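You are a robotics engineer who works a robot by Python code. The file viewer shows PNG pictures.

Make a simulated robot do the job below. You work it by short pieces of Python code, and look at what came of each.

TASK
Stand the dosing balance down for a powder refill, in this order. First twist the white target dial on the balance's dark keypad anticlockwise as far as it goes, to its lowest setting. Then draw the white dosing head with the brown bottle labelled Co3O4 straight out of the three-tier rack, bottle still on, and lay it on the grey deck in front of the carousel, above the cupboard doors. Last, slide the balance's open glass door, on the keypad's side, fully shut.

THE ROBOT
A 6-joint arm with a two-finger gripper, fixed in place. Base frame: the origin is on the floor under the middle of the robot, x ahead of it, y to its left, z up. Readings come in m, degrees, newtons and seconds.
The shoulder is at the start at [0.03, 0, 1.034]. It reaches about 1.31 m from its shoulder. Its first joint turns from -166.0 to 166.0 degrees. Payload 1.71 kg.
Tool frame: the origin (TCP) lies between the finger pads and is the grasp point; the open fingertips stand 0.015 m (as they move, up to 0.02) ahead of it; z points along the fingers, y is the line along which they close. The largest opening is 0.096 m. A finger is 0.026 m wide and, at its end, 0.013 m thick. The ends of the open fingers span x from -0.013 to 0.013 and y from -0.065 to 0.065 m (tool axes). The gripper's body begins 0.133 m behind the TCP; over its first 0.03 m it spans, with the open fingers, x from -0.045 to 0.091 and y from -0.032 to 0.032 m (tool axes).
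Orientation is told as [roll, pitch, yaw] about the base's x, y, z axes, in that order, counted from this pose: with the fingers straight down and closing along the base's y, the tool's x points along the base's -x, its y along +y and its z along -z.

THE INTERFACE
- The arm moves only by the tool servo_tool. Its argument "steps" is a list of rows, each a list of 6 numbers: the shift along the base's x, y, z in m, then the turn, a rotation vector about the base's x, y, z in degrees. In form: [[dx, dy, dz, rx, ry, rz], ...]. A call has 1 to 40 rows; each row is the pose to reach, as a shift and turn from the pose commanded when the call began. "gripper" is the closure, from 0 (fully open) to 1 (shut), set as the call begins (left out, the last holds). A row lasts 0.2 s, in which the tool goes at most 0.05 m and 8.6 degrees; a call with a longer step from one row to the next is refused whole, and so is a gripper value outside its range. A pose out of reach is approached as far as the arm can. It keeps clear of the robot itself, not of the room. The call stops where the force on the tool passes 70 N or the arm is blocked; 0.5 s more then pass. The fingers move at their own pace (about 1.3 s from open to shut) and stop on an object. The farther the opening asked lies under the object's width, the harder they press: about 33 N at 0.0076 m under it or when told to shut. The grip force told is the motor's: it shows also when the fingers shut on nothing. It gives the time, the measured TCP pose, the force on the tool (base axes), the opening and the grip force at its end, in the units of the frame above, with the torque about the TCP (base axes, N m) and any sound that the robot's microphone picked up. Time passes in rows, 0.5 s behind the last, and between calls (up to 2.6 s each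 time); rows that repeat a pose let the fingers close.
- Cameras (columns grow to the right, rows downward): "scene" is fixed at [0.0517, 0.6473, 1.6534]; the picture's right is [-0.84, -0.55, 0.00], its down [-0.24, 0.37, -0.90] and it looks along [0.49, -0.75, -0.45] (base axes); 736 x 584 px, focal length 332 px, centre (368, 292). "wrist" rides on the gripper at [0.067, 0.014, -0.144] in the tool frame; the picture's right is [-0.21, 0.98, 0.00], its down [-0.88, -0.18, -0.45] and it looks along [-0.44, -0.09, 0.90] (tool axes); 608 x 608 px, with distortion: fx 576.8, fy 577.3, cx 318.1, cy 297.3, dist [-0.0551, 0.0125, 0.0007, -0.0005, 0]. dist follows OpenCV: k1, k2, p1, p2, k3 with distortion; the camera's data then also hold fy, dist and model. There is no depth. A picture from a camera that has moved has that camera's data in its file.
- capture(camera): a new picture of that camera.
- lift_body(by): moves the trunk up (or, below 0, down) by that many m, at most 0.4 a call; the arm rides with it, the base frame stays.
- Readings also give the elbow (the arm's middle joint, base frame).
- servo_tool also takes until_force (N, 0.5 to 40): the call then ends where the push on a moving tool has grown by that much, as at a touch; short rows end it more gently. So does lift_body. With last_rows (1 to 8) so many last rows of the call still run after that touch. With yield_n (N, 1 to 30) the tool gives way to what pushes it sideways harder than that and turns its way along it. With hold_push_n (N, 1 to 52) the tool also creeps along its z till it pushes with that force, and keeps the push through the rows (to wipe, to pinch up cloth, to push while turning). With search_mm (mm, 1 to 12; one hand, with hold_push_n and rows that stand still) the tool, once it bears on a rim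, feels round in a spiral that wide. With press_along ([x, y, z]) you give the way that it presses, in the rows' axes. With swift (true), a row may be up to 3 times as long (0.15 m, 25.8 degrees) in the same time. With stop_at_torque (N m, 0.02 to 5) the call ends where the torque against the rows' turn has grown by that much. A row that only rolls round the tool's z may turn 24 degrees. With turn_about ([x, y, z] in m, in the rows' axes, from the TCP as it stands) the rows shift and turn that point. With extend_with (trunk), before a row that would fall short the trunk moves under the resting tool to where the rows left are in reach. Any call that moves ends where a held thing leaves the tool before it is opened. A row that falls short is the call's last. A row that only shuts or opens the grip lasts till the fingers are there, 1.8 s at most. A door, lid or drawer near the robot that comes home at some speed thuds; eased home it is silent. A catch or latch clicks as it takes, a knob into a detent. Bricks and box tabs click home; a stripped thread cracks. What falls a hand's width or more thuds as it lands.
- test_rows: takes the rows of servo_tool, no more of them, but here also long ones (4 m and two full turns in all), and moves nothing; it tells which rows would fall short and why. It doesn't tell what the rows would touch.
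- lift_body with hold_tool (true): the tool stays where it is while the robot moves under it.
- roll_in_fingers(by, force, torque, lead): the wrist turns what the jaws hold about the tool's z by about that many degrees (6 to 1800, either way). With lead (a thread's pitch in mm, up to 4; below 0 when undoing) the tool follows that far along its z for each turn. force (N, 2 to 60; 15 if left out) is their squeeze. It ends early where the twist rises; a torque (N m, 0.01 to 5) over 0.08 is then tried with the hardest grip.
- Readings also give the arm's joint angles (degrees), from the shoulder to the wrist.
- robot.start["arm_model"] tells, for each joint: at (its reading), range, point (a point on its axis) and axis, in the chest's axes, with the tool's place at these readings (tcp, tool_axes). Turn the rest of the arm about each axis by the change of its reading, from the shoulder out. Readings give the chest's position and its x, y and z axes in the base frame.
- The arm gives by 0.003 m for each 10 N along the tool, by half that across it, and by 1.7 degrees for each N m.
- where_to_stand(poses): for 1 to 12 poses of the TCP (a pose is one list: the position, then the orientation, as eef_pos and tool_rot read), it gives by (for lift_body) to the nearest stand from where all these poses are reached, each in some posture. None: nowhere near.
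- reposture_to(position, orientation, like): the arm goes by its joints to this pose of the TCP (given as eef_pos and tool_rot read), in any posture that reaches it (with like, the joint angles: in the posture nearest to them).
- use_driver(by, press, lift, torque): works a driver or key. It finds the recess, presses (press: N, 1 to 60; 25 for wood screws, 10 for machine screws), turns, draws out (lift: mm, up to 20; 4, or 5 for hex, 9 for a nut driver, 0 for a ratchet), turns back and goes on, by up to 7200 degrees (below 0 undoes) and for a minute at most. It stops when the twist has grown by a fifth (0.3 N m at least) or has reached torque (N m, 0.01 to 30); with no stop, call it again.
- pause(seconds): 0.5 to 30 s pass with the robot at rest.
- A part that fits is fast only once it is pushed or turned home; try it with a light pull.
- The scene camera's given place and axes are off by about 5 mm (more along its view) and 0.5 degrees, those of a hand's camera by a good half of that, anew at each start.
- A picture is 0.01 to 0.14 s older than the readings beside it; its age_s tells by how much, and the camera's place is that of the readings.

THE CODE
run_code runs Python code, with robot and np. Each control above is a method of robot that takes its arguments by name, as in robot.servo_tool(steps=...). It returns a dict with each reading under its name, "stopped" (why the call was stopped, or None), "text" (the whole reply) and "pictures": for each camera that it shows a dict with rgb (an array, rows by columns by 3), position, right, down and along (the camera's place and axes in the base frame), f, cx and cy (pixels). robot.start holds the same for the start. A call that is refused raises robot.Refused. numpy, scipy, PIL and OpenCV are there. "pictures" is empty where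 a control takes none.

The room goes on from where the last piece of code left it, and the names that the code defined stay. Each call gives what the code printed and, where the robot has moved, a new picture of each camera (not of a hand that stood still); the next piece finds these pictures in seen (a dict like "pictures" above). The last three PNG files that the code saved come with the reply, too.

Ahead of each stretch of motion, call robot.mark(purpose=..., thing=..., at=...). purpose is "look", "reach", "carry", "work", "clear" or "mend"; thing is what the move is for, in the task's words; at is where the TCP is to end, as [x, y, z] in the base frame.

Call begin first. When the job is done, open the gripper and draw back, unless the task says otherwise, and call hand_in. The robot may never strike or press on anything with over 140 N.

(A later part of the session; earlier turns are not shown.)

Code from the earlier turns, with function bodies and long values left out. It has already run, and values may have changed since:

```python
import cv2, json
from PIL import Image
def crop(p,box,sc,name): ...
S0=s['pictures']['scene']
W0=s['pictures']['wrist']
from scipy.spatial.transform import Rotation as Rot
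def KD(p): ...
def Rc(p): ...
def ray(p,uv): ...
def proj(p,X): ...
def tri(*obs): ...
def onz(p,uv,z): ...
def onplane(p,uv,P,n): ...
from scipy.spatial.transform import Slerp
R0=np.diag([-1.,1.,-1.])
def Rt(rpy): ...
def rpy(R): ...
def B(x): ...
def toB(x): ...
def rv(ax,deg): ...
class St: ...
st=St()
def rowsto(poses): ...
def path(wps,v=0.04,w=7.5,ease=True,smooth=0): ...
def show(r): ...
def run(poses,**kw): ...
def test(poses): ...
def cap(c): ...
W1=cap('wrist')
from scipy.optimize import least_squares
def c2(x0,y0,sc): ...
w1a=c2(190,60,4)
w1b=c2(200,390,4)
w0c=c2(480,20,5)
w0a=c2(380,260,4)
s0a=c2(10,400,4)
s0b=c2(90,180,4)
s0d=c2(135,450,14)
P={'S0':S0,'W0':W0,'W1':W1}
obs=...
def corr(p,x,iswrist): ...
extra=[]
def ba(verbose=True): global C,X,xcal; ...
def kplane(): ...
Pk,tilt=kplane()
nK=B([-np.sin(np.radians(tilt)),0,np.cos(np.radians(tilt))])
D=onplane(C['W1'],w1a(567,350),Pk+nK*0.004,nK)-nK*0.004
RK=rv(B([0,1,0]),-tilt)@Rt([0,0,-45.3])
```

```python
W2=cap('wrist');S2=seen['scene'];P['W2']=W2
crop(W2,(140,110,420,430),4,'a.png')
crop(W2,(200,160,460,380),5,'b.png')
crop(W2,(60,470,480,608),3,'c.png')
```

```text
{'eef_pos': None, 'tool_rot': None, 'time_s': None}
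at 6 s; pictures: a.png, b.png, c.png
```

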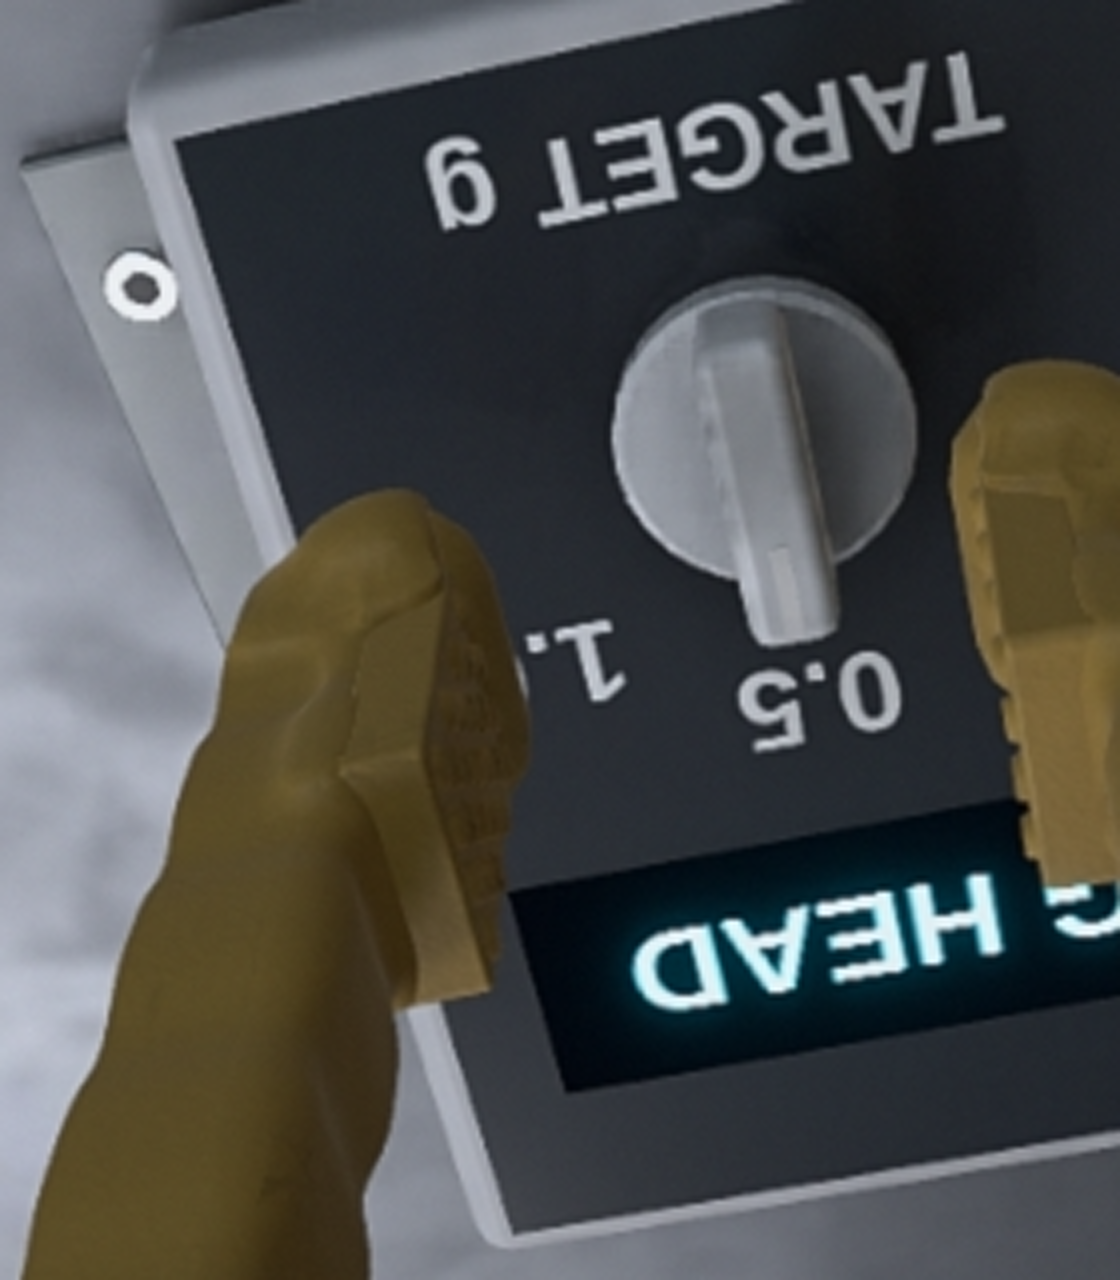

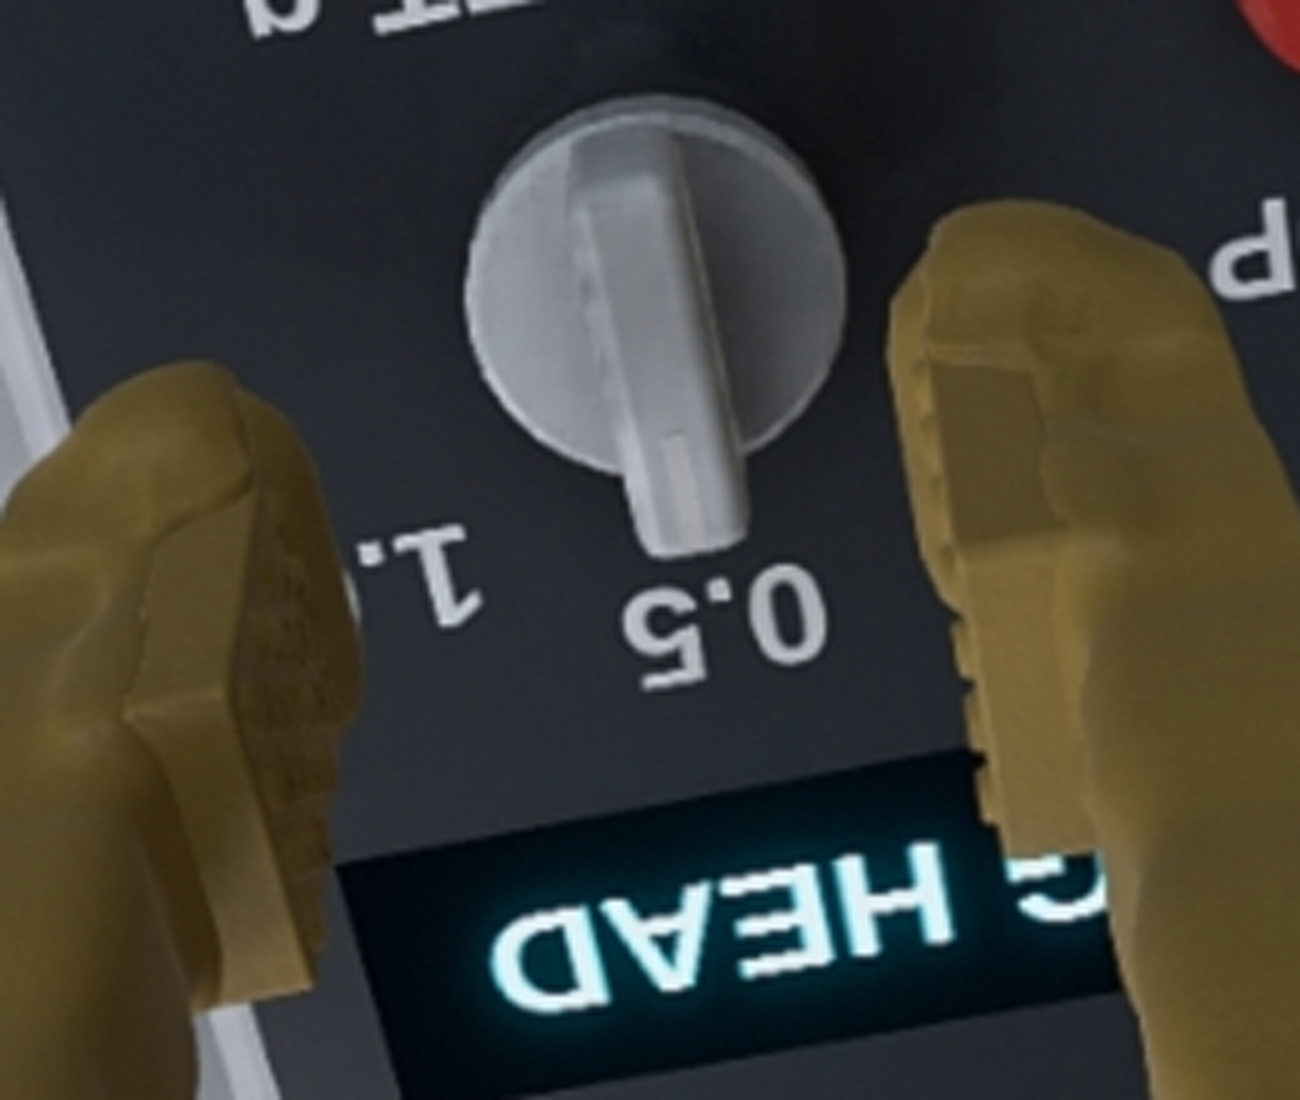

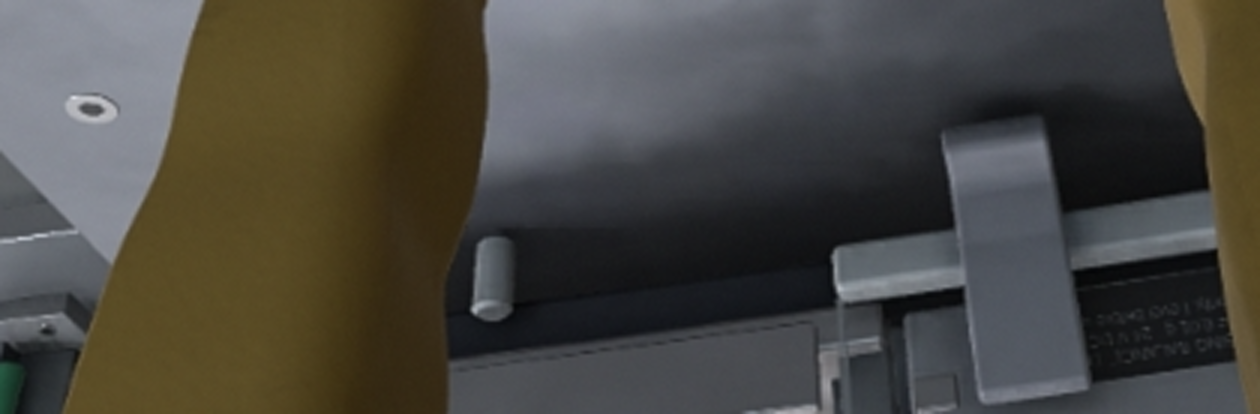

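```python
w2a=c2(140,110,4);w2b=c2(200,160,5);w2c=c2(60,470,3)
for n,uv in {'scr2':w2a(140,287),'kBR':w2a(174,141),'kTR':w2a(513,1235),'dTR':w2a(567,1093),'dBR':w2a(508,892),'t05':w2a(820,701),'stop':(474,150),'finF':w2b(694,545),'finB':w2b(622,190),'pin':w2c(491,310),'hdlT1':w2c(981,400),'hdlT2':w2c(1089,387)}.items(): obs[n]['W2']=uv
obs['h2'].pop('W1');obs['h3']={'W1':(130.5,411.3),'W2':w2c(92,108)}
obs['mark']={'W1':w1a(575,408),'W2':w2b(675,433)}
obs['dot05']={'W1':w1a(602,535),'W2':w2a(815,674)}
obs['fl2']={'W1':w1a(50,181),'W2':w2a(22,167)}
ba()
p2=np.array(st.r['eef_pos']);R2=Rt(st.r['tool_rot'])
for cam in (W2,C['W2']):
  print('cam in tool',(cam['position']-p2)@R2)
  for l,rr in [((488,990),(1041,884)),((422,752),(1012,637)),((442,580),(982,474))]:
    h=0.0171+0.0007
    L=onplane(cam,w2a(*l),p2-R2[:,1]*h,R2[:,1]);Rr=onplane(cam,w2a(*rr),p2+R2[:,1]*h,R2[:,1])
    # solve with equal x,z and given separation
    o,d1=ray(cam,w2a(*l));_,d2=ray(cam,w2a(*rr))
    t=np.linalg.lstsq(np.c_[-d1,d2],R2[:,1]*2*h,rcond=None)[0]
    print((o+d1*t[0]-p2)@R2,(o+d2*t[1]-p2)@R2)
```

```text
scene [ 0.0017  0.0007 -0.0053] [-0.0191  0.0925 -0.0857] wrist [ 0.0003 -0.0014 -0.0081] [-0.7963  0.2051  0.0449] sd [0.0021 0.003  0.0045] [0.1317 0.1123 0.1955]
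scr1 [0.191  0.7742 0.9555] [0.0014 0.0018 0.0046] {'W0': 0.1, 'W1': 0.1, 'S0': 0.6}
scr2 [0.111  0.7744 0.9549] [0.0016 0.002  0.0046] {'W0': 0.7, 'W1': 0.1, 'S0': 0.8, 'W2': 0.3}
kTR [0.2108 0.7876 1.0014] [0.0014 0.0017 0.0046] {'W0': 0.4, 'W1': 0.3, 'S0': 0.5, 'W2': 0.1}
dTR [0.1935 0.7982 0.9976] [0.0014 0.0018 0.0046] {'W0': 0.2, 'W1': 0.2, 'S0': 0.3, 'W2': 0.2}
dBR [0.1688 0.7982 0.9912] [0.0015 0.0018 0.0046] {'W0': 0.7, 'W1': 0.1, 'W2': 0.1}
fl [0.2054 0.7671 0.954 ] [0.0014 0.0018 0.0046] {'W0': 0.1, 'W1': 0.1, 'S0': 0.3}
disc [0.1152 0.6623 0.9578] [0.0016 0.0021 0.0047] {'W0': 0.3, 'W1': 0.1, 'S0': 0.9}
pin [0.4117 0.6992 0.9722] [0.001  0.0015 0.0045] {'W0': 0.2, 'W1': 0.4, 'W2': 0.4}
warn [0.4154 0.7889 1.025 ] [0.0011 0.0015 0.0045] {'W0': 0.2, 'W1': 0.1}
kBR [0.0901 0.7879 0.9713] [0.0017 0.0021 0.0049] {'W1': 0.3, 'S0': 0.3, 'W2': 0.2}
stop [0.1098 0.8885 0.9831] [0.0022 0.002  0.005 ] {'W1': 0.2, 'S0': 0.3, 'W2': 0.2}
t05 [0.1543 0.8341 0.9879] [0.0018 0.002  0.0048] {'W1': 0.2, 'S0': 0.2, 'W2': 0.2}
t10 [0.1455 0.808  0.9865] [0.0018 0.0022 0.0054] {'W1': 0.1, 'S0': 0.3}
t025 [0.1457 0.8633 0.9868] [0.0023 0.0021 0.0057] {'W1': 0.0, 'S0': 0.1}
h1 [0.329  0.6721 0.9496] [0.0021 0.0017 0.006 ] {'W0': 0.1, 'S0': 0.3}
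hdlT1 [0.3949 0.8165 1.0156] [0.0012 0.0015 0.0045] {'W0': 1.1, 'W1': 0.5, 'W2': 0.1}
hdlT2 [0.3949 0.8396 1.0163] [0.0012 0.0015 0.0045] {'W0': 0.3, 'W1': 0.3, 'W2': 0.3}
finF [0.1323 0.8341 1.0056] [0.0018 0.002  0.0047] {'W1': 0.1, 'S0': 0.2, 'W2': 0.1}
finB [0.1061 0.8345 1.0007] [0.0019 0.0021 0.0049] {'W1': 0.3, 'S0': 0.8, 'W2': 0.2}
h2 [0.3312 0.6307 0.9482] [0.002  0.0017 0.0061] {'W0': 0.1, 'S0': 0.2}
h3 [0.3315 0.6281 0.9515] [0.0017 0.0043 0.0051] {'W1': 3.5, 'W2': 1.0}
mark [0.1237 0.8345 1.0039] [0.0019 0.0021 0.0049] {'W1': 0.2, 'W2': 0.1}
dot05 [0.151  0.8341 0.9876] [0.0019 0.0021 0.005 ] {'W1': 0.1, 'W2': 0.1}
fl2 [0.0969 0.767  0.9524] [0.0017 0.0026 0.0058] {'W1': 0.4, 'W2': 0.3}
cam in tool [ 0.0661  0.0147 -0.1451]
[-0.008  -0.0157 -0.0204] [-0.0077  0.0199 -0.0202]
[ 0.0099 -0.0151 -0.0218] [ 0.01    0.0205 -0.0218]
[ 0.0143 -0.0145 -0.0056] [ 0.0142  0.0211 -0.0056]
cam in tool [ 0.0708  0.016  -0.1518]
[-0.0051 -0.0143 -0.028 ] [-0.0048  0.0213 -0.0278]
[ 0.0128 -0.0136 -0.0293] [ 0.0129  0.022  -0.0292]
[ 0.0169 -0.013  -0.0129] [ 0.0169  0.0226 -0.0129]
at 6 s; pictures: none, as the robot has not moved
```

```python
reads={'W0':([0.5277,0.1663,1.4508],[0,0,0]),'W1':([0.651,0.5162,1.1438],[0.1,-11,-45]),'W2':(st.r['eef_pos'],st.r['tool_rot'])}
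for k,(p_,r_) in reads.items():
    R_=Rt(r_);print(k,(P[k]['position']-np.array(p_))@R_,Rot.from_matrix(R_.T@Rc(P[k])).as_rotvec(degrees=True))
obs.pop('h3')
obs['pL1']={'W2':w2a(488,990)};obs['pR1']={'W2':w2a(1041,884)};obs['pL2']={'W2':w2a(422,752)};obs['pR2']={'W2':w2a(1012,637)}
init={'pL1':p2+R2@[-.009,-.0178,-.021],'pR1':p2+R2@[-.009,.0178,-.021],'pL2':p2+R2@[.009,-.0178,-.021],'pR2':p2+R2@[.009,.0178,-.021]}
def padc(x,Xs,Q):
    a,b,c,d=[(Xs[n]-p2)@R2 for n in['pL1','pR1','pL2','pR2']];m=(a+b+c+d)/4
    return np.r_[m[0]/.001,m[1]/.001,(b[1]-a[1]-.0352)/.001,(d[1]-c[1]-.0352)/.001,(a-b)[[0,2]]/.0005,(c-d)[[0,2]]/.0005,(a[2]-c[2])/.0005]
extra=[padc]
def ba(verbose=True,only=None):
    global C,X,xcal
    names=list(obs);Wk=[k for k in P if k[0]=='W'];n0=12+6*len(Wk)
    X0=np.array([init[n] if n in init else tri(*[(P[k],uv) for k,uv in obs[n].items()])[0] for n in names])
    sig=np.r_[.005,.005,.008,[np.radians(.5)]*3,.003,.003,.004,[np.radians(.3)]*3,np.tile(np.r_[[.0008]*3,[np.radians(.08)]*3],len(Wk))]
    def cams(x):
        Q={}
        for k,p in P.items():
            y=x[:12].copy()
            if k in Wk: i=12+6*Wk.index(k);y[6:]+=x[i:i+6]
            Q[k]=corr(p,y,k in Wk)
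        return Q
    idx={k:[i for i,n in enumerate(names) if k in obs[n]] for k in P};UV={k:np.array([obs[names[i]][k] for i in idx[k]]) for k in P}
    def f(x):
        Q=cams(x);res=[x[:n0]/sig];Y=x[n0:].reshape(-1,3)
        for k in P:
            if idx[k]: res.append(((proj(Q[k],Y[idx[k]])-UV[k])/0.6).ravel())
        for e in extra: res.append(np.atleast_1d(e(x,dict(zip(names,Y)),Q)))
        return np.concatenate(res)
    o=least_squares(f,np.r_[np.zeros(n0),X0.ravel()],loss='soft_l1',f_scale=2.5,x_scale=0.01);x=o.x;xcal=x[:12]
    C=cams(x);X=dict(zip(names,x[n0:].reshape(-1,3)))
    sd=np.sqrt(np.diag(np.linalg.inv(o.jac.T@o.jac)))
    print('scene',x[:3],np.degrees(x[3:6]),'wrist',x[6:9],np.degrees(x[9:12]),'sd',sd[6:9],np.degrees(sd[9:12]))
    if verbose:
        for i,n in enumerate(names):
            if only is None or n in only: print(n,toB(X[n]),sd[n0+3*i:n0+3+3*i],{k:round(float(np.linalg.norm(proj(C[k],X[n])-uv)),1) for k,uv in obs[n].items()})
ba()
Pk,tilt=kplane()
nK=B([-np.sin(np.radians(tilt)),0,np.cos(np.radians(tilt))])
Fc=(X['finF']+X['finB'])/2;print('fin',toB(Fc),(Fc-Pk)@nK,'foot',toB(Fc-nK*((Fc-Pk)@nK)))
for k,uv in [('W1',w1a(567,352)),('W2',w2b(656,296))]:
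    D=onplane(C[k],uv,Pk+nK*0.004,nK)-nK*0.004;print(toB(D),(D-p2)@R2)
```

```text
W0 [ 0.0676  0.0136 -0.1448] [-18.8282 -23.2764  99.7793]
W1 [ 0.0672  0.0135 -0.1451] [-18.9927 -23.3535  99.8894]
W2 [ 0.0661  0.0147 -0.1451] [-18.9363 -23.4072  99.8538]
scene [ 0.0028  0.0012 -0.0006] [-0.0872  0.3061 -0.1156] wrist [-0.0015  0.0021 -0.0001] [-0.2813 -0.1117  0.1312] sd [0.0012 0.0021 0.0031] [0.199  0.1674 0.206 ]
scr1 [0.1959 0.7697 0.9491] [0.0012 0.0016 0.0036] {'W0': 0.2, 'W1': 0.2, 'S0': 0.6}
scr2 [0.1159 0.7701 0.9487] [0.0012 0.0016 0.0036] {'W0': 0.4, 'W1': 0.3, 'S0': 0.7, 'W2': 0.2}
kTR [0.2159 0.7832 0.9951] [0.0012 0.0015 0.0034] {'W0': 0.2, 'W1': 0.2, 'S0': 0.4, 'W2': 0.2}
dTR [0.1988 0.7938 0.9914] [0.0012 0.0015 0.0035] {'W0': 0.3, 'W1': 0.1, 'S0': 0.3, 'W2': 0.1}
dBR [0.1741 0.7939 0.9849] [0.0012 0.0015 0.0035] {'W0': 0.5, 'W1': 0.2, 'W2': 0.2}
fl [0.2103 0.7626 0.9476] [0.0012 0.0016 0.0036] {'W0': 0.3, 'W1': 0.1, 'S0': 0.3}
disc [0.1196 0.6583 0.9527] [0.0014 0.0016 0.0035] {'W0': 0.3, 'W1': 0.2, 'S0': 0.7}
pin [0.4157 0.6942 0.9646] [0.0015 0.0017 0.0036] {'W0': 0.1, 'W1': 0.2, 'W2': 0.2}
warn [0.4199 0.7839 1.0174] [0.0014 0.0017 0.0036] {'W0': 0.3, 'W1': 0.2}
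kBR [0.095  0.7838 0.9655] [0.0012 0.0016 0.0038] {'W1': 0.1, 'S0': 0.3, 'W2': 0.1}
stop [0.1152 0.8847 0.9773] [0.0016 0.0015 0.0041] {'W1': 0.1, 'S0': 0.3, 'W2': 0.0}
t05 [0.1596 0.83   0.982 ] [0.0014 0.0017 0.0038] {'W1': 0.2, 'S0': 0.2, 'W2': 0.2}
t10 [0.1507 0.8039 0.9805] [0.0014 0.0018 0.0043] {'W1': 0.1, 'S0': 0.3}
t025 [0.1511 0.8592 0.9809] [0.0018 0.0017 0.0047] {'W1': 0.0, 'S0': 0.0}
h1 [0.3326 0.6666 0.9451] [0.002  0.0017 0.0048] {'W0': 0.1, 'S0': 0.3}
hdlT1 [0.3998 0.8115 1.008 ] [0.0014 0.0017 0.0035] {'W0': 0.8, 'W1': 0.4, 'W2': 0.1}
hdlT2 [0.3997 0.8345 1.0087] [0.0014 0.0017 0.0035] {'W0': 0.2, 'W1': 0.4, 'W2': 0.2}
finF [0.1377 0.8302 0.9999] [0.0013 0.0016 0.0037] {'W1': 0.1, 'S0': 0.2, 'W2': 0.1}
finB [0.1116 0.8306 0.9947] [0.0013 0.0016 0.0038] {'W1': 0.3, 'S0': 0.6, 'W2': 0.2}
h2 [0.3346 0.6255 0.944 ] [0.002  0.0017 0.0049] {'W0': 0.0, 'S0': 0.1}
mark [0.1292 0.8305 0.9981] [0.0014 0.0017 0.0039] {'W1': 0.2, 'W2': 0.2}
dot05 [0.1563 0.83   0.9817] [0.0015 0.0018 0.0039] {'W1': 0.1, 'W2': 0.1}
fl2 [0.1016 0.7627 0.9465] [0.0012 0.002  0.0045] {'W1': 0.1, 'W2': 0.1}
pL1 [0.1159 0.8101 1.0591] [0.0011 0.0014 0.0039] {'W2': 0.1}
pR1 [0.1159 0.8452 1.0589] [0.0013 0.0012 0.0039] {'W2': 0.1}
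pL2 [0.0993 0.8105 1.0552] [0.0011 0.0013 0.0039] {'W2': 0.0}
pR2 [0.0994 0.8461 1.0552] [0.0012 0.0011 0.004 ] {'W2': 0.0}
tilt 13.636166845973259 [-0.0004 -0.0001 -0.0005 -0.0008  0.0001  0.0007  0.001 ]
fin [0.1247 0.8304 0.9973] 0.02316994923404298 foot [0.1301 0.8304 0.9748]
[0.1306 0.8304 0.9749] [-0.0036  0.0026  0.0618]
[0.131  0.8303 0.975 ] [-0.004   0.0025  0.0618]
at 6 s; pictures: none, as the robot has not moved
```

```python
D=B([0.1305,0.8304,0.975])
st.p=st.p+np.array([-0.0022,-0.0013,0.0])   # mean offset of readings from my bookkeeping
RK=rv(B([0,1,0]),-13.7)@Rt([0,0,-45.3]);nK=-RK[:,2]
G=D+nK*0.027
robot.mark(purpose='reach',thing='white target dial',at=list(map(float,G)))
r=run(path([(G,RK)],v=0.01),until_force=6)
if not r['stopped']:
    r=run([(st.p,st.R)],gripper=1.0)
```

```text
time_s: 7.5
eef_pos: [0.6757, 0.5012, 1.0024]
tool_rot: [-0.1, -13.5, -45.3]
contact_force: [-0.4, -0.6, 0.1]
ft_torque: [-0.01, 0.01, 0.0]
opening: 0.0342
finger_force: 0.1
joint angles: [-42.9, 33.9, 0.0, 114.6, -14.1, 89.0, 88.4]
elbow: [0.2344, 0.1911, 1.4496]
joints allow a turn about the tool's z of: [80.0, -260.0]
trunk travel left (down, up): [-0.201, 0.189]
chest position: [0.0168, -0.0002, 1.0329]
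chest axes: [[0.9999, 0.0, -0.0157], [0.0, 1.0, 0.0], [0.0157, 0.0, 0.9999]]
bench [0.1234 0.8322 1.0024] err [0.0008 0.0018 0.0012]
time_s: 8.5
eef_pos: [0.6758, 0.5017, 1.0022]
tool_rot: [-0.1, -13.5, -45.3]
contact_force: [1.8, 2.4, -0.5]
mean force: [0.6, 0.65, -0.18]
ft_torque: [0.04, 0.02, -0.01]
opening: 0.0077
finger_force: 31.7
joint angles: [-42.9, 33.9, 0.0, 114.6, -14.1, 89.0, 88.4]
elbow: [0.2344, 0.1911, 1.4496]
joints allow a turn about the tool's z of: [80.0, -260.0]
trunk travel left (down, up): [-0.201, 0.189]
chest position: [0.0169, 0.0, 1.0329]
chest axes: [[0.9999, 0.0, -0.0158], [0.0, 1.0, -0.0002], [0.0158, 0.0002, 0.9999]]
bench [0.1231 0.8326 1.0022] err [0.0009 0.0023 0.001 ]
at 9 s; pictures: scene, wrist
```

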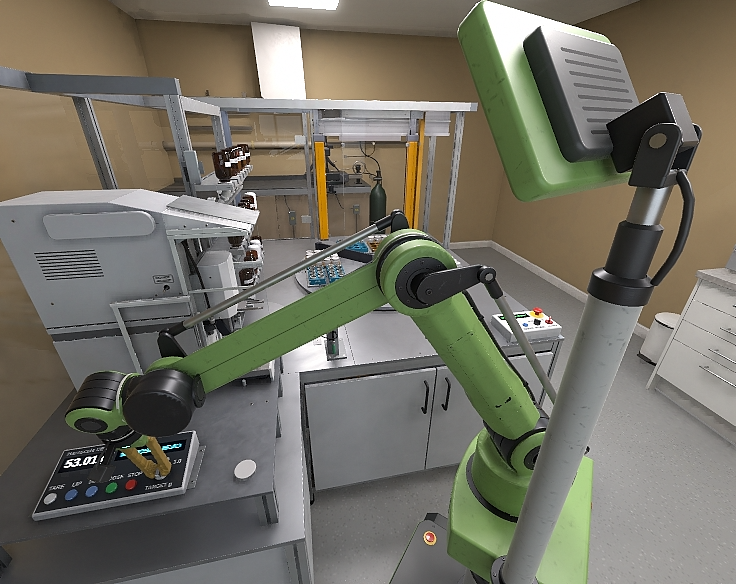

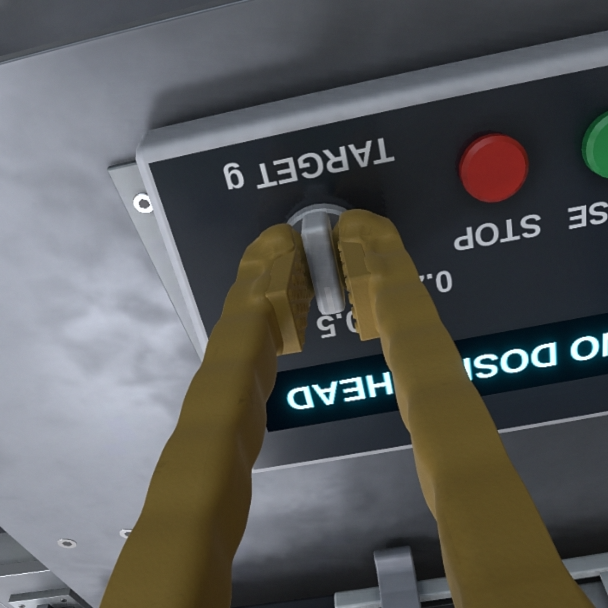

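```python
W3=seen['wrist']
robot.mark(purpose='work',thing='white target dial',at=list(map(float,G)))
angs=[3,8,14,20,26,32,37,41,44,47,50,52.5,55,57.5,60,62.5,65,67.5,70]
r=run([(st.p,rv(nK,a)@RK) for a in angs],stop_at_torque=0.25)
print('turned',Rot.from_matrix(Rt(r['tool_rot'])@RK.T).as_rotvec(degrees=True)@nK)
```

```text
time_s: 11.2
eef_pos: [0.6759, 0.5017, 1.0022]
tool_rot: [-9.8, -9.2, 2.1]
contact_force: [-0.8, 3.0, 0.1]
ft_torque: [0.02, -0.05, -0.09]
opening: 0.0077
finger_force: 33.1
joint angles: [-42.8, 33.9, 0.0, 114.6, -14.0, 88.9, 41.9]
elbow: [0.2344, 0.1911, 1.4496]
joints allow a turn about the tool's z of: [130.0, -210.0]
trunk travel left (down, up): [-0.201, 0.189]
chest position: [0.0167, 0.0, 1.033]
chest axes: [[0.9999, 0.0, -0.0157], [0.0, 1.0, -0.0002], [0.0157, 0.0002, 0.9999]]
heard: click
stopped in row 12: the torque grew by the amount asked; the commanded pose is now the measured one
bench [0.1232 0.8327 1.0022] err [0. 0. 0.]
turned 46.61261964173556
at 11 s; pictures: scene, wrist
```

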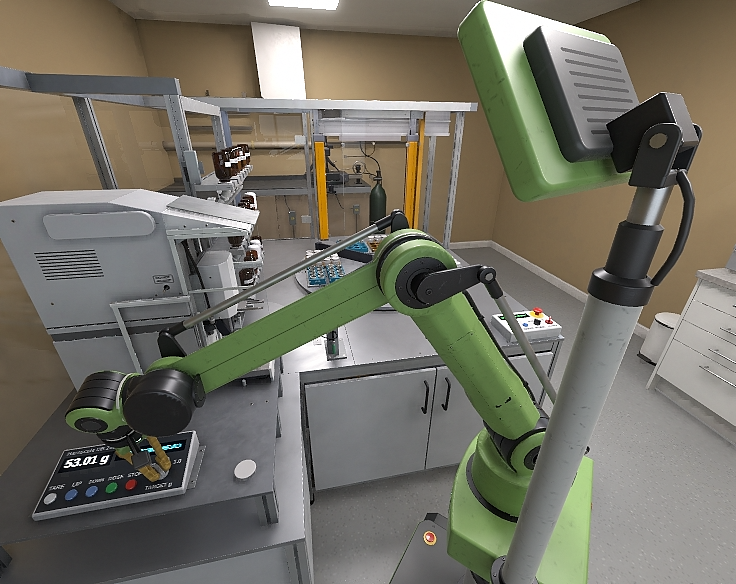

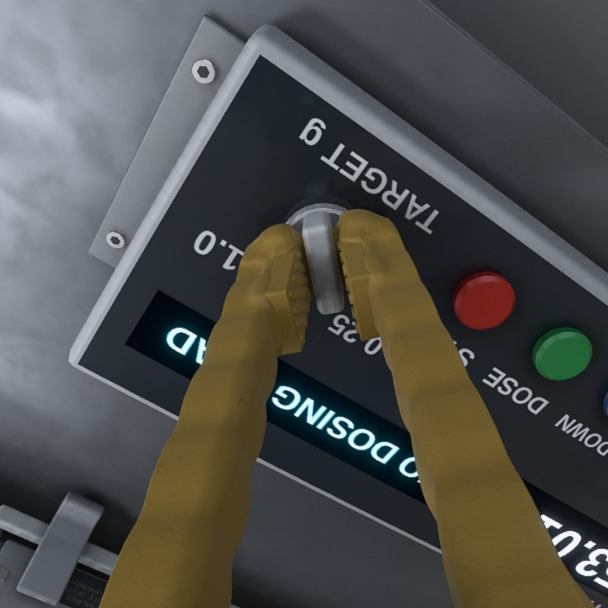

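```python
W4=cap('wrist');P['W4']=W4;P['W3']=W3
def corner(p,uv,w=4):
    g=cv2.cvtColor(p['rgb'],cv2.COLOR_RGB2GRAY);c=np.array([[uv]],np.float32)
    cv2.cornerSubPix(g,c,(w,w),(-1,-1),(3,50,.001));return tuple(map(float,c[0,0]))
for n,uv in {'kBR':(259,55),'kTR':(78,362),'dTR':(125,341),'dBR':(157,290)}.items(): obs[n]['W4']=corner(W4,uv);print(uv,obs[n]['W4'])
for n,uv in {'kBR':(151,163),'kTR':(253,470)}.items():
    if n=='kBR': obs[n]['W3']=corner(W3,uv)
obs['scr2']['W4']=(203.3,71.3);obs['scr1']['W4']=(115.3,239.5);obs['scr2']['W3']=(143.5,203)
ba(True,['kBR','kTR','dTR','dBR','scr1','scr2','hdlT1','hdlT2','h1','h2'])
crop(S0,(195,130,285,240),10,'a.png')
crop(S0,(205,225,305,340),10,'b.png')
crop(W0,(150,470,320,608),7,'c.png')
```

```text
{'eef_pos': None, 'tool_rot': None, 'time_s': None}
(259, 55) (259.6307373046875, 54.108158111572266)
(78, 362) (76.88435363769531, 364.29241943359375)
(125, 341) (124.04413604736328, 343.83843994140625)
(157, 290) (157.73548889160156, 289.2721862792969)
scene [ 0.0028  0.001  -0.0021] [-0.1099  0.3203 -0.0188] wrist [-0.0013  0.0018 -0.0018] [-0.3016 -0.0835  0.2475] sd [0.001  0.0019 0.0031] [0.1783 0.1489 0.204 ]
scr1 [0.1958 0.771  0.9493] [0.0011 0.0012 0.0034] {'W0': 0.3, 'W1': 0.4, 'S0': 0.7, 'W4': 0.4}
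scr2 [0.1155 0.7715 0.9494] [0.001  0.0012 0.0034] {'W0': 0.6, 'W1': 0.1, 'S0': 0.8, 'W2': 0.6, 'W4': 0.5, 'W3': 0.2}
kTR [0.2157 0.7841 0.9957] [0.001  0.0012 0.0033] {'W0': 0.3, 'W1': 0.3, 'S0': 0.4, 'W2': 0.1, 'W4': 0.1}
dTR [0.1986 0.7946 0.9917] [0.001  0.0012 0.0033] {'W0': 0.3, 'W1': 0.2, 'S0': 0.2, 'W2': 0.3, 'W4': 0.3}
dBR [0.1739 0.7948 0.9853] [0.001  0.0012 0.0034] {'W0': 0.7, 'W1': 0.3, 'W2': 0.1, 'W4': 0.3}
kBR [0.0948 0.7847 0.9653] [0.001  0.0012 0.0035] {'W1': 0.0, 'S0': 0.4, 'W2': 0.1, 'W4': 0.1, 'W3': 0.1}
h1 [0.3325 0.6673 0.9451] [0.0019 0.0014 0.0046] {'W0': 0.1, 'S0': 0.3}
hdlT1 [0.4001 0.8122 1.0087] [0.0013 0.0015 0.0033] {'W0': 0.8, 'W1': 0.3, 'W2': 0.1}
hdlT2 [0.4    0.8353 1.0094] [0.0013 0.0015 0.0033] {'W0': 0.2, 'W1': 0.4, 'W2': 0.2}
h2 [0.3345 0.6261 0.9439] [0.0019 0.0014 0.0047] {'W0': 0.0, 'S0': 0.1}
at 11 s; pictures: a.png, b.png, c.png
```

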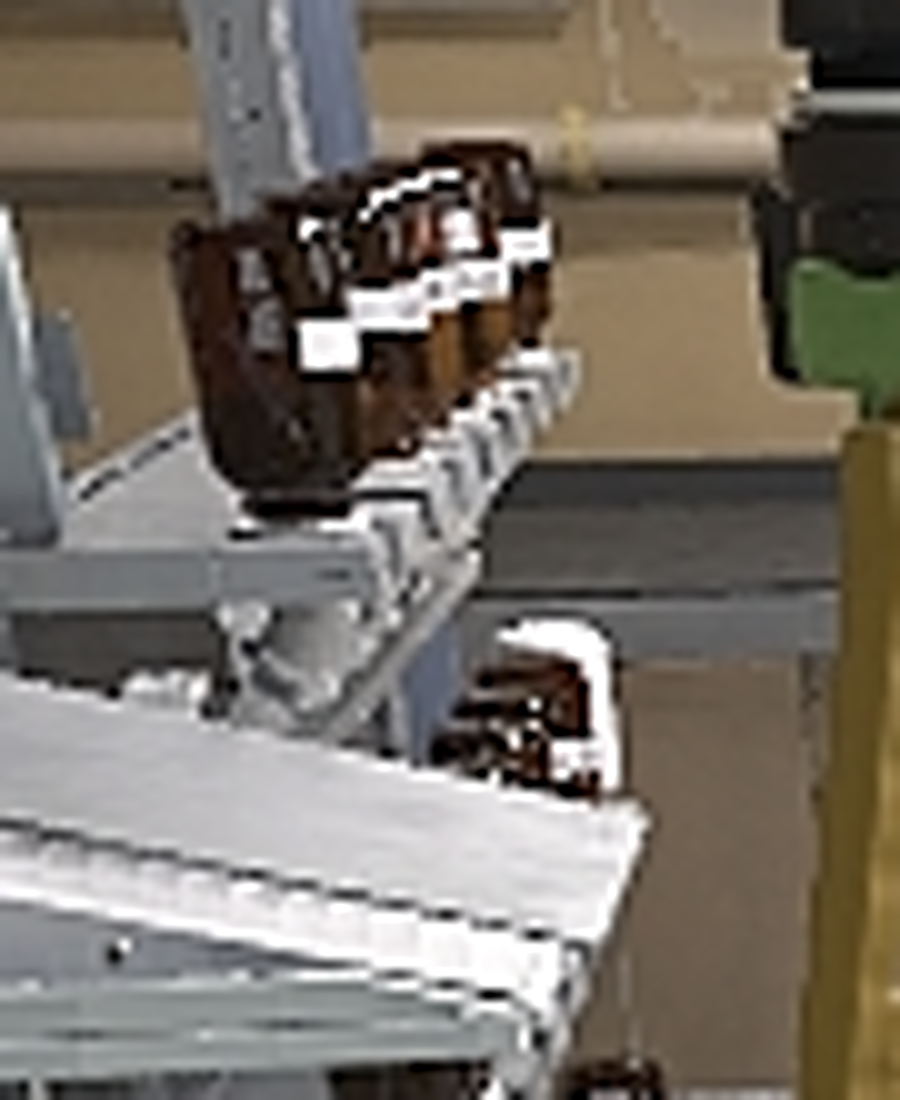

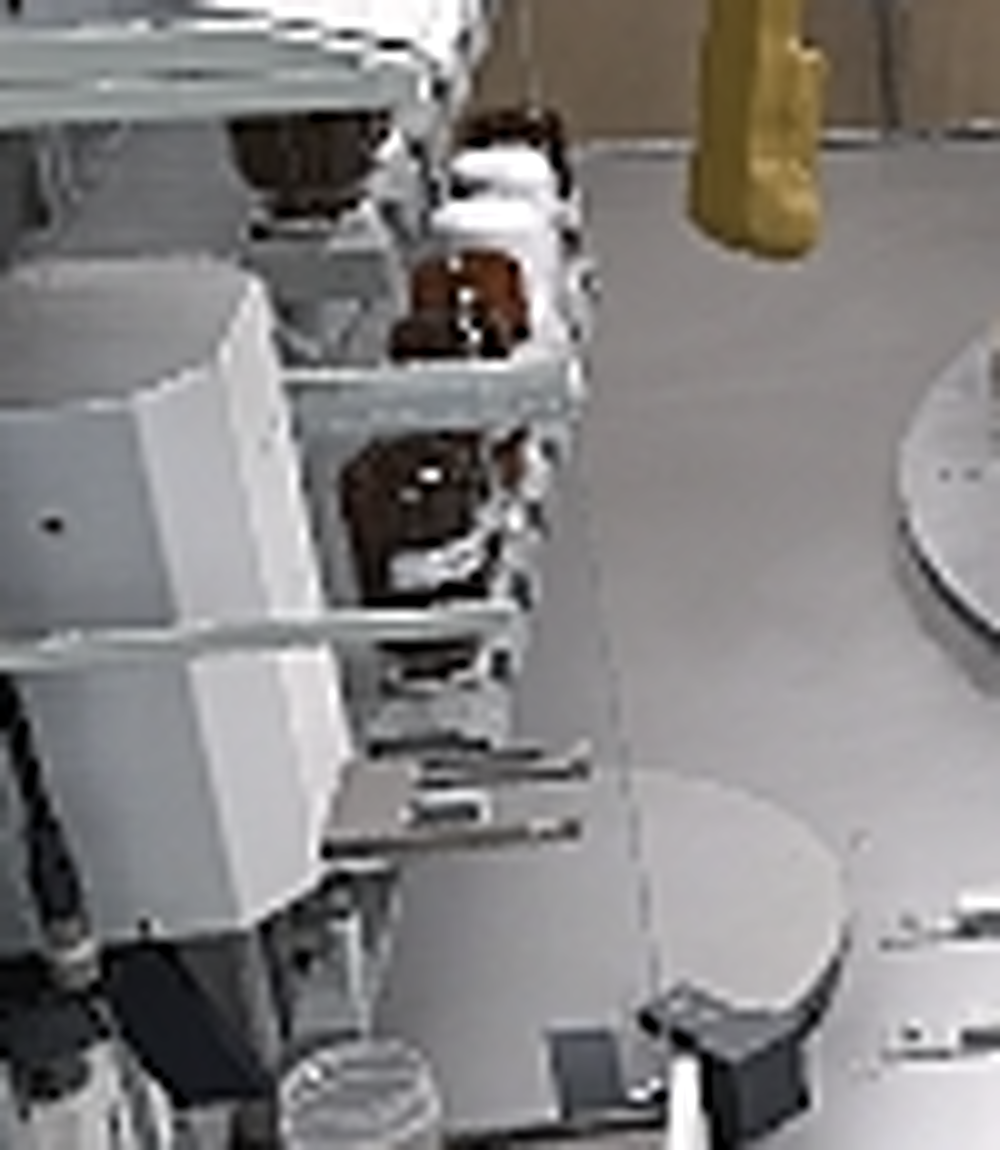

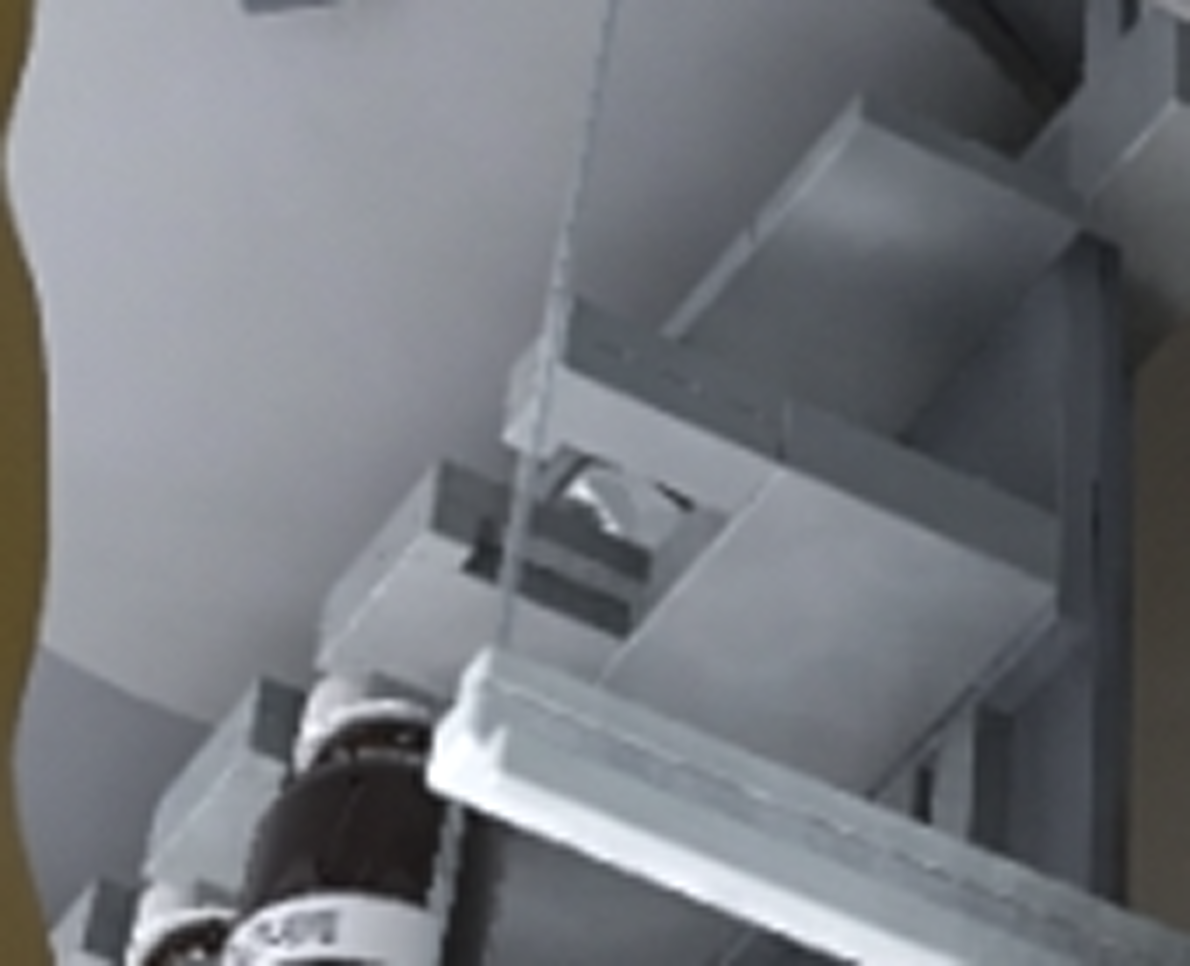

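```python
sa=c2(195,130,10);sb=c2(205,225,10);wc=c2(150,470,7);w0b=c2(130,400,4);s0c=c2(280,220,4)
for n,a,b in [('neck',sb(425,660),wc(375,745)),('label',sb(440,565),wc(330,925)),('farrail',sb(578,365),wc(432,772)),('nearrail',sb(515,610),w0b(862,135)),('fork1',sb(585,770),w0b(578,185)),('block',sb(725,1055),w0b(245,150)),('postTop',s0c(222,375),(33,404)),('postTop2',s0c(208,327),(24,400)),('postbase',s0c(268,548),(93,255)),('tine',s0c(55,440),(184,387))]:
    Xp,e=tri((C['S0'],a),(C['W0'],b));print(n,toB(Xp),e)
bdir=B([0,1,0]);adir=B([1,0,0]);zdir=np.array([0,0,1.])
print('scene cam',toB(S0['position']))
for b in(0.70,0.73):
  for n,uv in [('top first neck',sa(297,505)),('top first top',sa(255,230)),('top last top',sa(475,150)),('mid first neck',sb(310,210)),('mid last top',sa(555,630)),('low last top',sb(510,120))]:
    print(b,n,toB(onplane(C['S0'],uv,bdir*b,bdir)))
for n,uv in [('roof near',sa(590,945)),('balance top',(110,202)),]:
    print(n,toB(onplane(C['S0'],uv,adir*0.42,adir)))
for n,uv in [('corner',(299.5,372)),('edge r',(518,345)),('carousel front',(385,309)),('car left',(295,275)),('car right',(466,277)),('spill',(464,333)),('box',(510,342)),('box2',(492,323)),('post',(346,357)),('seam',(354,364)),('door split',(436,357))]:
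    print(n,toB(onz(C['S0'],uv,0.83)))
Image.fromarray(cv2.resize(W0['rgb'][560:608,160:230][::-1,::-1].copy(),None,fx=12,fy=12,interpolation=cv2.INTER_CUBIC)).save('a.png')
```

```text
neck [0.9422 0.7269 1.0124] [0.0056, 0.0056]
label [0.9267 0.7154 1.0655] [0.001, 0.001]
farrail [0.6202 0.613  1.265 ] [0.0, 0.0]
nearrail [0.4167 0.6148 1.2732] [0.0001, 0.0001]
fork1 [0.5428 0.6211 1.1597] [0.0012, 0.0012]
block [0.8318 0.6169 0.8672] [0.0029, 0.0029]
postTop [0.8922 0.3679 0.8856] [0.0069, 0.0069]
postTop2 [0.764  0.3815 1.0181] [0.0041, 0.0041]
postbase [0.645  0.348  0.8243] [0.0001, 0.0001]
tine [0.681  0.5455 0.9566] [0.0011, 0.0011]
scene cam [-0.4212  0.4943  1.6534]
0.7 top first neck [0.7121 0.7    1.5032]
0.7 top first top [0.7249 0.7    1.5806]
0.7 top last top [1.2643 0.7    1.578 ]
0.7 mid first neck [0.7004 0.7    1.2964]
0.7 mid last top [1.2886 0.7    1.367 ]
0.7 low last top [1.2425 0.7    1.1639]
0.73 top first neck [0.8759 0.73   1.4816]
0.73 top first top [0.8906 0.73   1.5701]
0.73 top last top [1.5078 0.73   1.5671]
0.73 mid first neck [0.8625 0.73   1.2449]
0.73 mid last top [1.5356 0.73   1.3257]
0.73 low last top [1.4828 0.73   1.0933]
roof near [0.42   0.5975 1.4372]
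balance top [0.42   0.891  1.5021]
corner [0.5826 0.5354 0.83  ]
edge r [ 0.5666 -0.3694  0.83  ]
carousel front [0.9791 0.1008 0.83  ]
car left [1.5044 0.5359 0.83  ]
car right [ 1.261  -0.4845  0.83  ]
spill [ 0.6972 -0.1885  0.83  ]
box [ 0.593  -0.3491  0.83  ]
box2 [ 0.7477 -0.3558  0.83  ]
post [0.6358 0.3516 0.83  ]
seam [0.5864 0.328  0.83  ]
door split [0.5617 0.0005 0.83  ]
at 11 s; pictures: a.png
```

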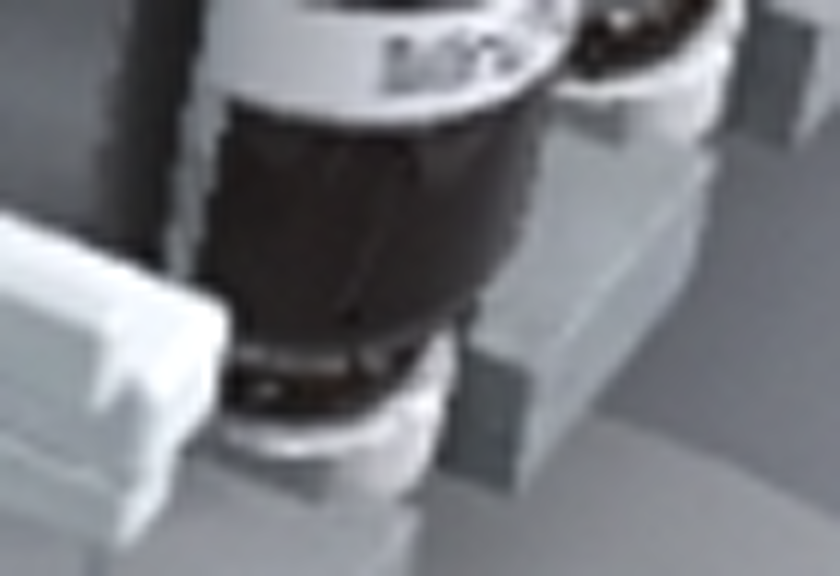

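```python
RV=Rt([0,-64,33]);camT=np.array([0.067,0.014,-0.144])
pV=B([0.82,0.20,1.30])-RV@camT;print(toB(pV),toB(RV@np.array([-0.44,-0.09,0.9])))
Rn=st.R
sl=Slerp([0,1],Rot.from_matrix([Rn,RV]))
wps=[(st.p+nK*0.09,Rn),(B([0.28,0.50,1.20]),sl(0.35).as_matrix()),(pV,RV)]
ps=path(wps,v=0.045,smooth=1.2);print(len(ps));test(ps)
for a in(0.86,1.0,1.1):
  for z in(1.05,1.29,1.53):
    print(a,z,end=' ');test([(pV,RV),(B([a,0.6,z]),Rt([0,-90,45])),(B([a,0.725,z]),Rt([0,-90,45]))])
```

```text
[0.8667 0.3524 1.2971] [0.2963 0.9612 0.0009]
27
would fall short: row 19, 20, 21, 22, 23, 24, 25, 26, 27 (row 19: the arm would meet the robot's body; short by 0.038 m and 3.0 degrees; another posture of the arm reaches the last pose; with extend_with the robot looks for a place from which the rows are in reach)
0.86 1.05 every row is in reach
0.86 1.29 every row is in reach
0.86 1.53 would fall short: row 3 (row 3: the arm is stretched; short by 0.072 m and 0.0 degrees; the last pose is in reach with the trunk moved by 0.05 m; with extend_with the robot looks for a place from which the rows are in reach)
1.0 1.05 would fall short: row 3 (row 3: joint 2 at its end (1 is at the shoulder); short by 0.053 m and 0.0 degrees; no clear posture reaches the last pose from here; it does with the tool turned by [0.0, 0.0, -30.0] degrees about the base axes; with extend_with the robot looks for a place from which the rows are in reach)
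1.0 1.29 would fall short: row 2, 3 (row 2: the arm is stretched; short by 0.007 m and 1.0 degrees; no clear posture reaches the last pose from here; with extend_with the robot looks for a place from which the rows are in reach)
1.0 1.53 would fall short: row 2, 3 (row 2: the arm is stretched; short by 0.129 m and 10.0 degrees; no clear posture reaches the last pose from here; with extend_with the robot looks for a place from which the rows are in reach)
1.1 1.05 would fall short: row 2, 3 (row 2: joint 2 at its end (1 is at the shoulder); short by 0.087 m and 6.0 degrees; no clear posture reaches the last pose from here; with extend_with the robot looks for a place from which the rows are in reach)
1.1 1.29 would fall short: row 2, 3 (row 2: the arm is stretched; short by 0.117 m and 10.0 degrees; no clear posture reaches the last pose from here; with extend_with the robot looks for a place from which the rows are in reach)
1.1 1.53 would fall short: row 2, 3 (row 2: the arm is stretched; short by 0.213 m and 15.0 degrees; no clear posture reaches the last pose from here; with extend_with the robot looks for a place from which the rows are in reach)
at 11 s; pictures: scene, wrist
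```

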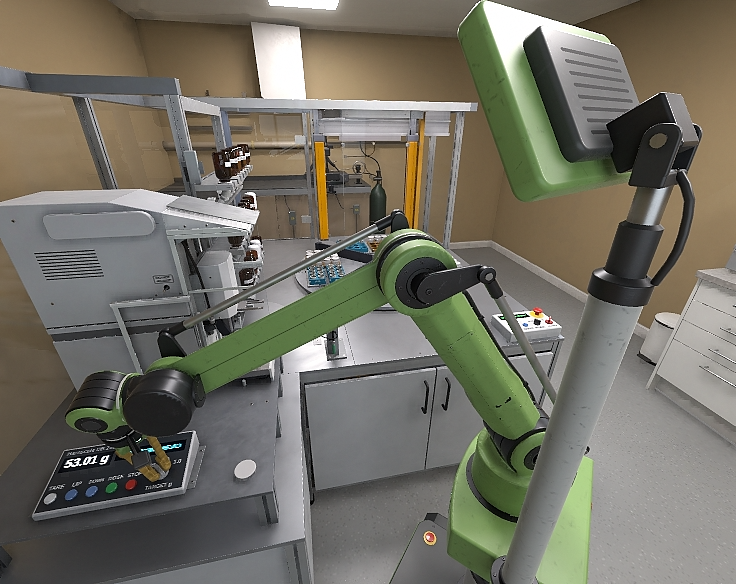

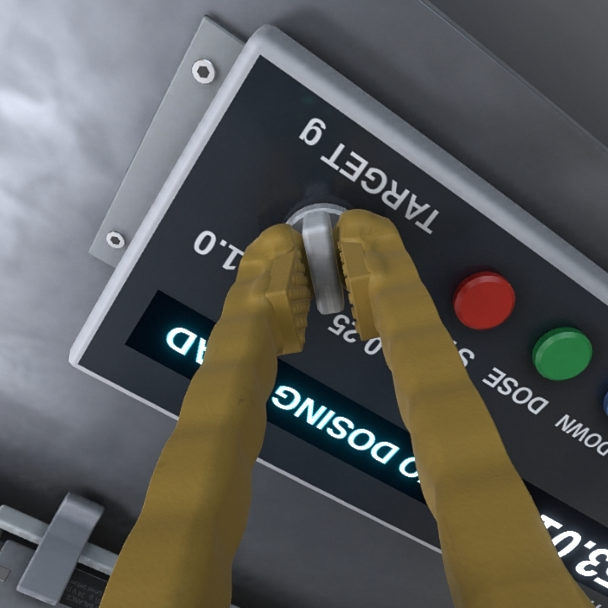

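```python
def wristq(p,R):
    w=p-R[:,2]*0.252;az=np.arctan2(w[1],w[0]-0.03);Rz=Rot.from_euler('z',az).as_matrix()
    M=Rz.T@R   # radial frame
    z=M[:,2];q5=np.degrees(np.arccos(z[0]));q4=np.degrees(np.arctan2(z[1],-z[2]))
    N=(rv([1,0,0],q4)@rv([0,1,0],q5-90)@R0).T@M;q6=np.degrees(np.arctan2(N[1,0],N[0,0]))
    return np.array([-np.degrees(az),np.hypot(w[0]-.03,w[1]),w[2],q4,q5,q6]).round(2)
print(wristq(st.p,st.R))
for i,(p_,R_) in enumerate(ps): print(i+1,toB(p_),wristq(p_,R_))
for mid,f in [([0.28,0.50,1.20],0.15),([0.28,0.50,1.20],0.6),([0.30,0.48,1.15],0.35),([0.30,0.48,1.28],0.35),([0.33,0.50,1.20],0.5)]:
    wps=[(st.p+nK*0.09,Rn),(B(mid),sl(f).as_matrix()),(pV,RV)]
    print(mid,f,end=' ');test(path(wps,v=0.045,smooth=1.2))
```

```text
[-41.93   0.81   1.25 -13.39  89.31  40.7 ]
1 [0.1196 0.8327 1.017 ] [-42.18   0.81   1.26 -13.4   89.37  40.95]
2 [0.1123 0.8322 1.0482] [-42.7    0.81   1.29 -13.41  89.46  41.44]
3 [0.1124 0.8194 1.0801] [-42.72   0.8    1.32 -13.62  88.65  41.17]
4 [0.1229 0.7939 1.1015] [-41.98   0.76   1.35 -14.    86.85  39.91]
5 [0.1419 0.758  1.1144] [-40.48   0.72   1.36 -14.38  84.18  37.68]
6 [0.1616 0.7212 1.1266] [-38.7    0.67   1.37 -14.57  81.35  35.17]
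7 [0.1813 0.6844 1.1388] [-36.63   0.63   1.38 -14.52  78.43  32.37]
8 [0.201  0.6476 1.151 ] [-34.24   0.59   1.39 -14.15  75.43  29.21]
9 [0.2207 0.6108 1.1633] [-31.44   0.54   1.4  -13.4   72.35  25.56]
10 [0.2404 0.574  1.1755] [-28.15   0.5    1.41 -12.14  69.21  21.29]
11 [0.2607 0.5379 1.1875] [-24.24   0.47   1.41 -10.19  66.04  16.18]
12 [0.2873 0.5093 1.1981] [-19.29   0.44   1.42  -7.17  62.8    9.6 ]
13 [0.3218 0.4904 1.2067] [-13.47   0.43   1.42  -2.87  59.74   1.51]
14 [0.3628 0.4792 1.2137] [-7.32  0.43  1.43  2.58 57.23 -7.56]
15 [0.4045 0.4687 1.2206] [ -1.36   0.45   1.43   8.7   55.57 -16.87]
16 [0.4461 0.4582 1.2275] [  4.26   0.46   1.43  15.15  54.81 -26.04]
17 [0.4878 0.4477 1.2344] [  9.46   0.48   1.43  21.58  54.88 -34.76]
18 [0.5294 0.4373 1.2413] [ 14.18   0.51   1.43  27.75  55.66 -42.78]
19 [0.5711 0.4268 1.2482] [ 18.41   0.54   1.42  33.5   56.98 -49.98]
20 [0.6127 0.4163 1.2551] [ 22.18   0.57   1.42  38.76  58.7  -56.34]
21 [0.6543 0.4058 1.2619] [ 25.51   0.6    1.42  43.56  60.68 -61.91]
22 [0.696  0.3954 1.2688] [ 28.45   0.64   1.42  47.93  62.84 -66.76]
23 [0.7376 0.3849 1.2757] [ 31.03   0.68   1.42  51.93  65.09 -70.99]
24 [0.7793 0.3744 1.2826] [ 33.29   0.72   1.41  55.62  67.39 -74.68]
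25 [0.8209 0.3639 1.2895] [ 35.28   0.76   1.41  59.06  69.71 -77.91]
26 [0.8521 0.3561 1.2947] [ 36.6    0.79   1.41  61.49  71.45 -80.08]
27 [0.8667 0.3524 1.2971] [ 37.18   0.81   1.41  62.6   72.26 -81.02]
[0.28, 0.5, 1.2] 0.15 every row is in reach
[0.28, 0.5, 1.2] 0.6 would fall short: row 18, 19, 20, 21, 22, 23, 24, 25, 26, 27 (row 18: the arm would meet the robot's body; short by 0.005 m and 0.0 degrees; another posture of the arm reaches the last pose; with extend_with the robot looks for a place from which the rows are in reach)
[0.3, 0.48, 1.15] 0.35 would fall short: row 18, 19, 20, 21, 22, 23, 24, 25, 26, 27 (row 18: the arm would meet the robot's body; short by 0.004 m and 0.0 degrees; another posture of the arm reaches the last pose; with extend_with the robot looks for a place from which the rows are in reach)
[0.3, 0.48, 1.28] 0.35 would fall short: row 19, 20, 21, 22, 23, 24, 25, 26, 27 (row 19: the arm would meet the robot's body; short by 0.018 m and 1.0 degrees; another posture of the arm reaches the last pose; with extend_with the robot looks for a place from which the rows are in reach)
[0.33, 0.5, 1.2] 0.5 would fall short: row 18, 19, 20, 21, 22, 23, 24, 25, 26 (row 18: the arm would meet the robot's body; short by 0.04 m and 2.0 degrees; another posture of the arm reaches the last pose; with extend_with the robot looks for a place from which the rows are in reach)
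at 11 s; pictures: scene, wrist
```

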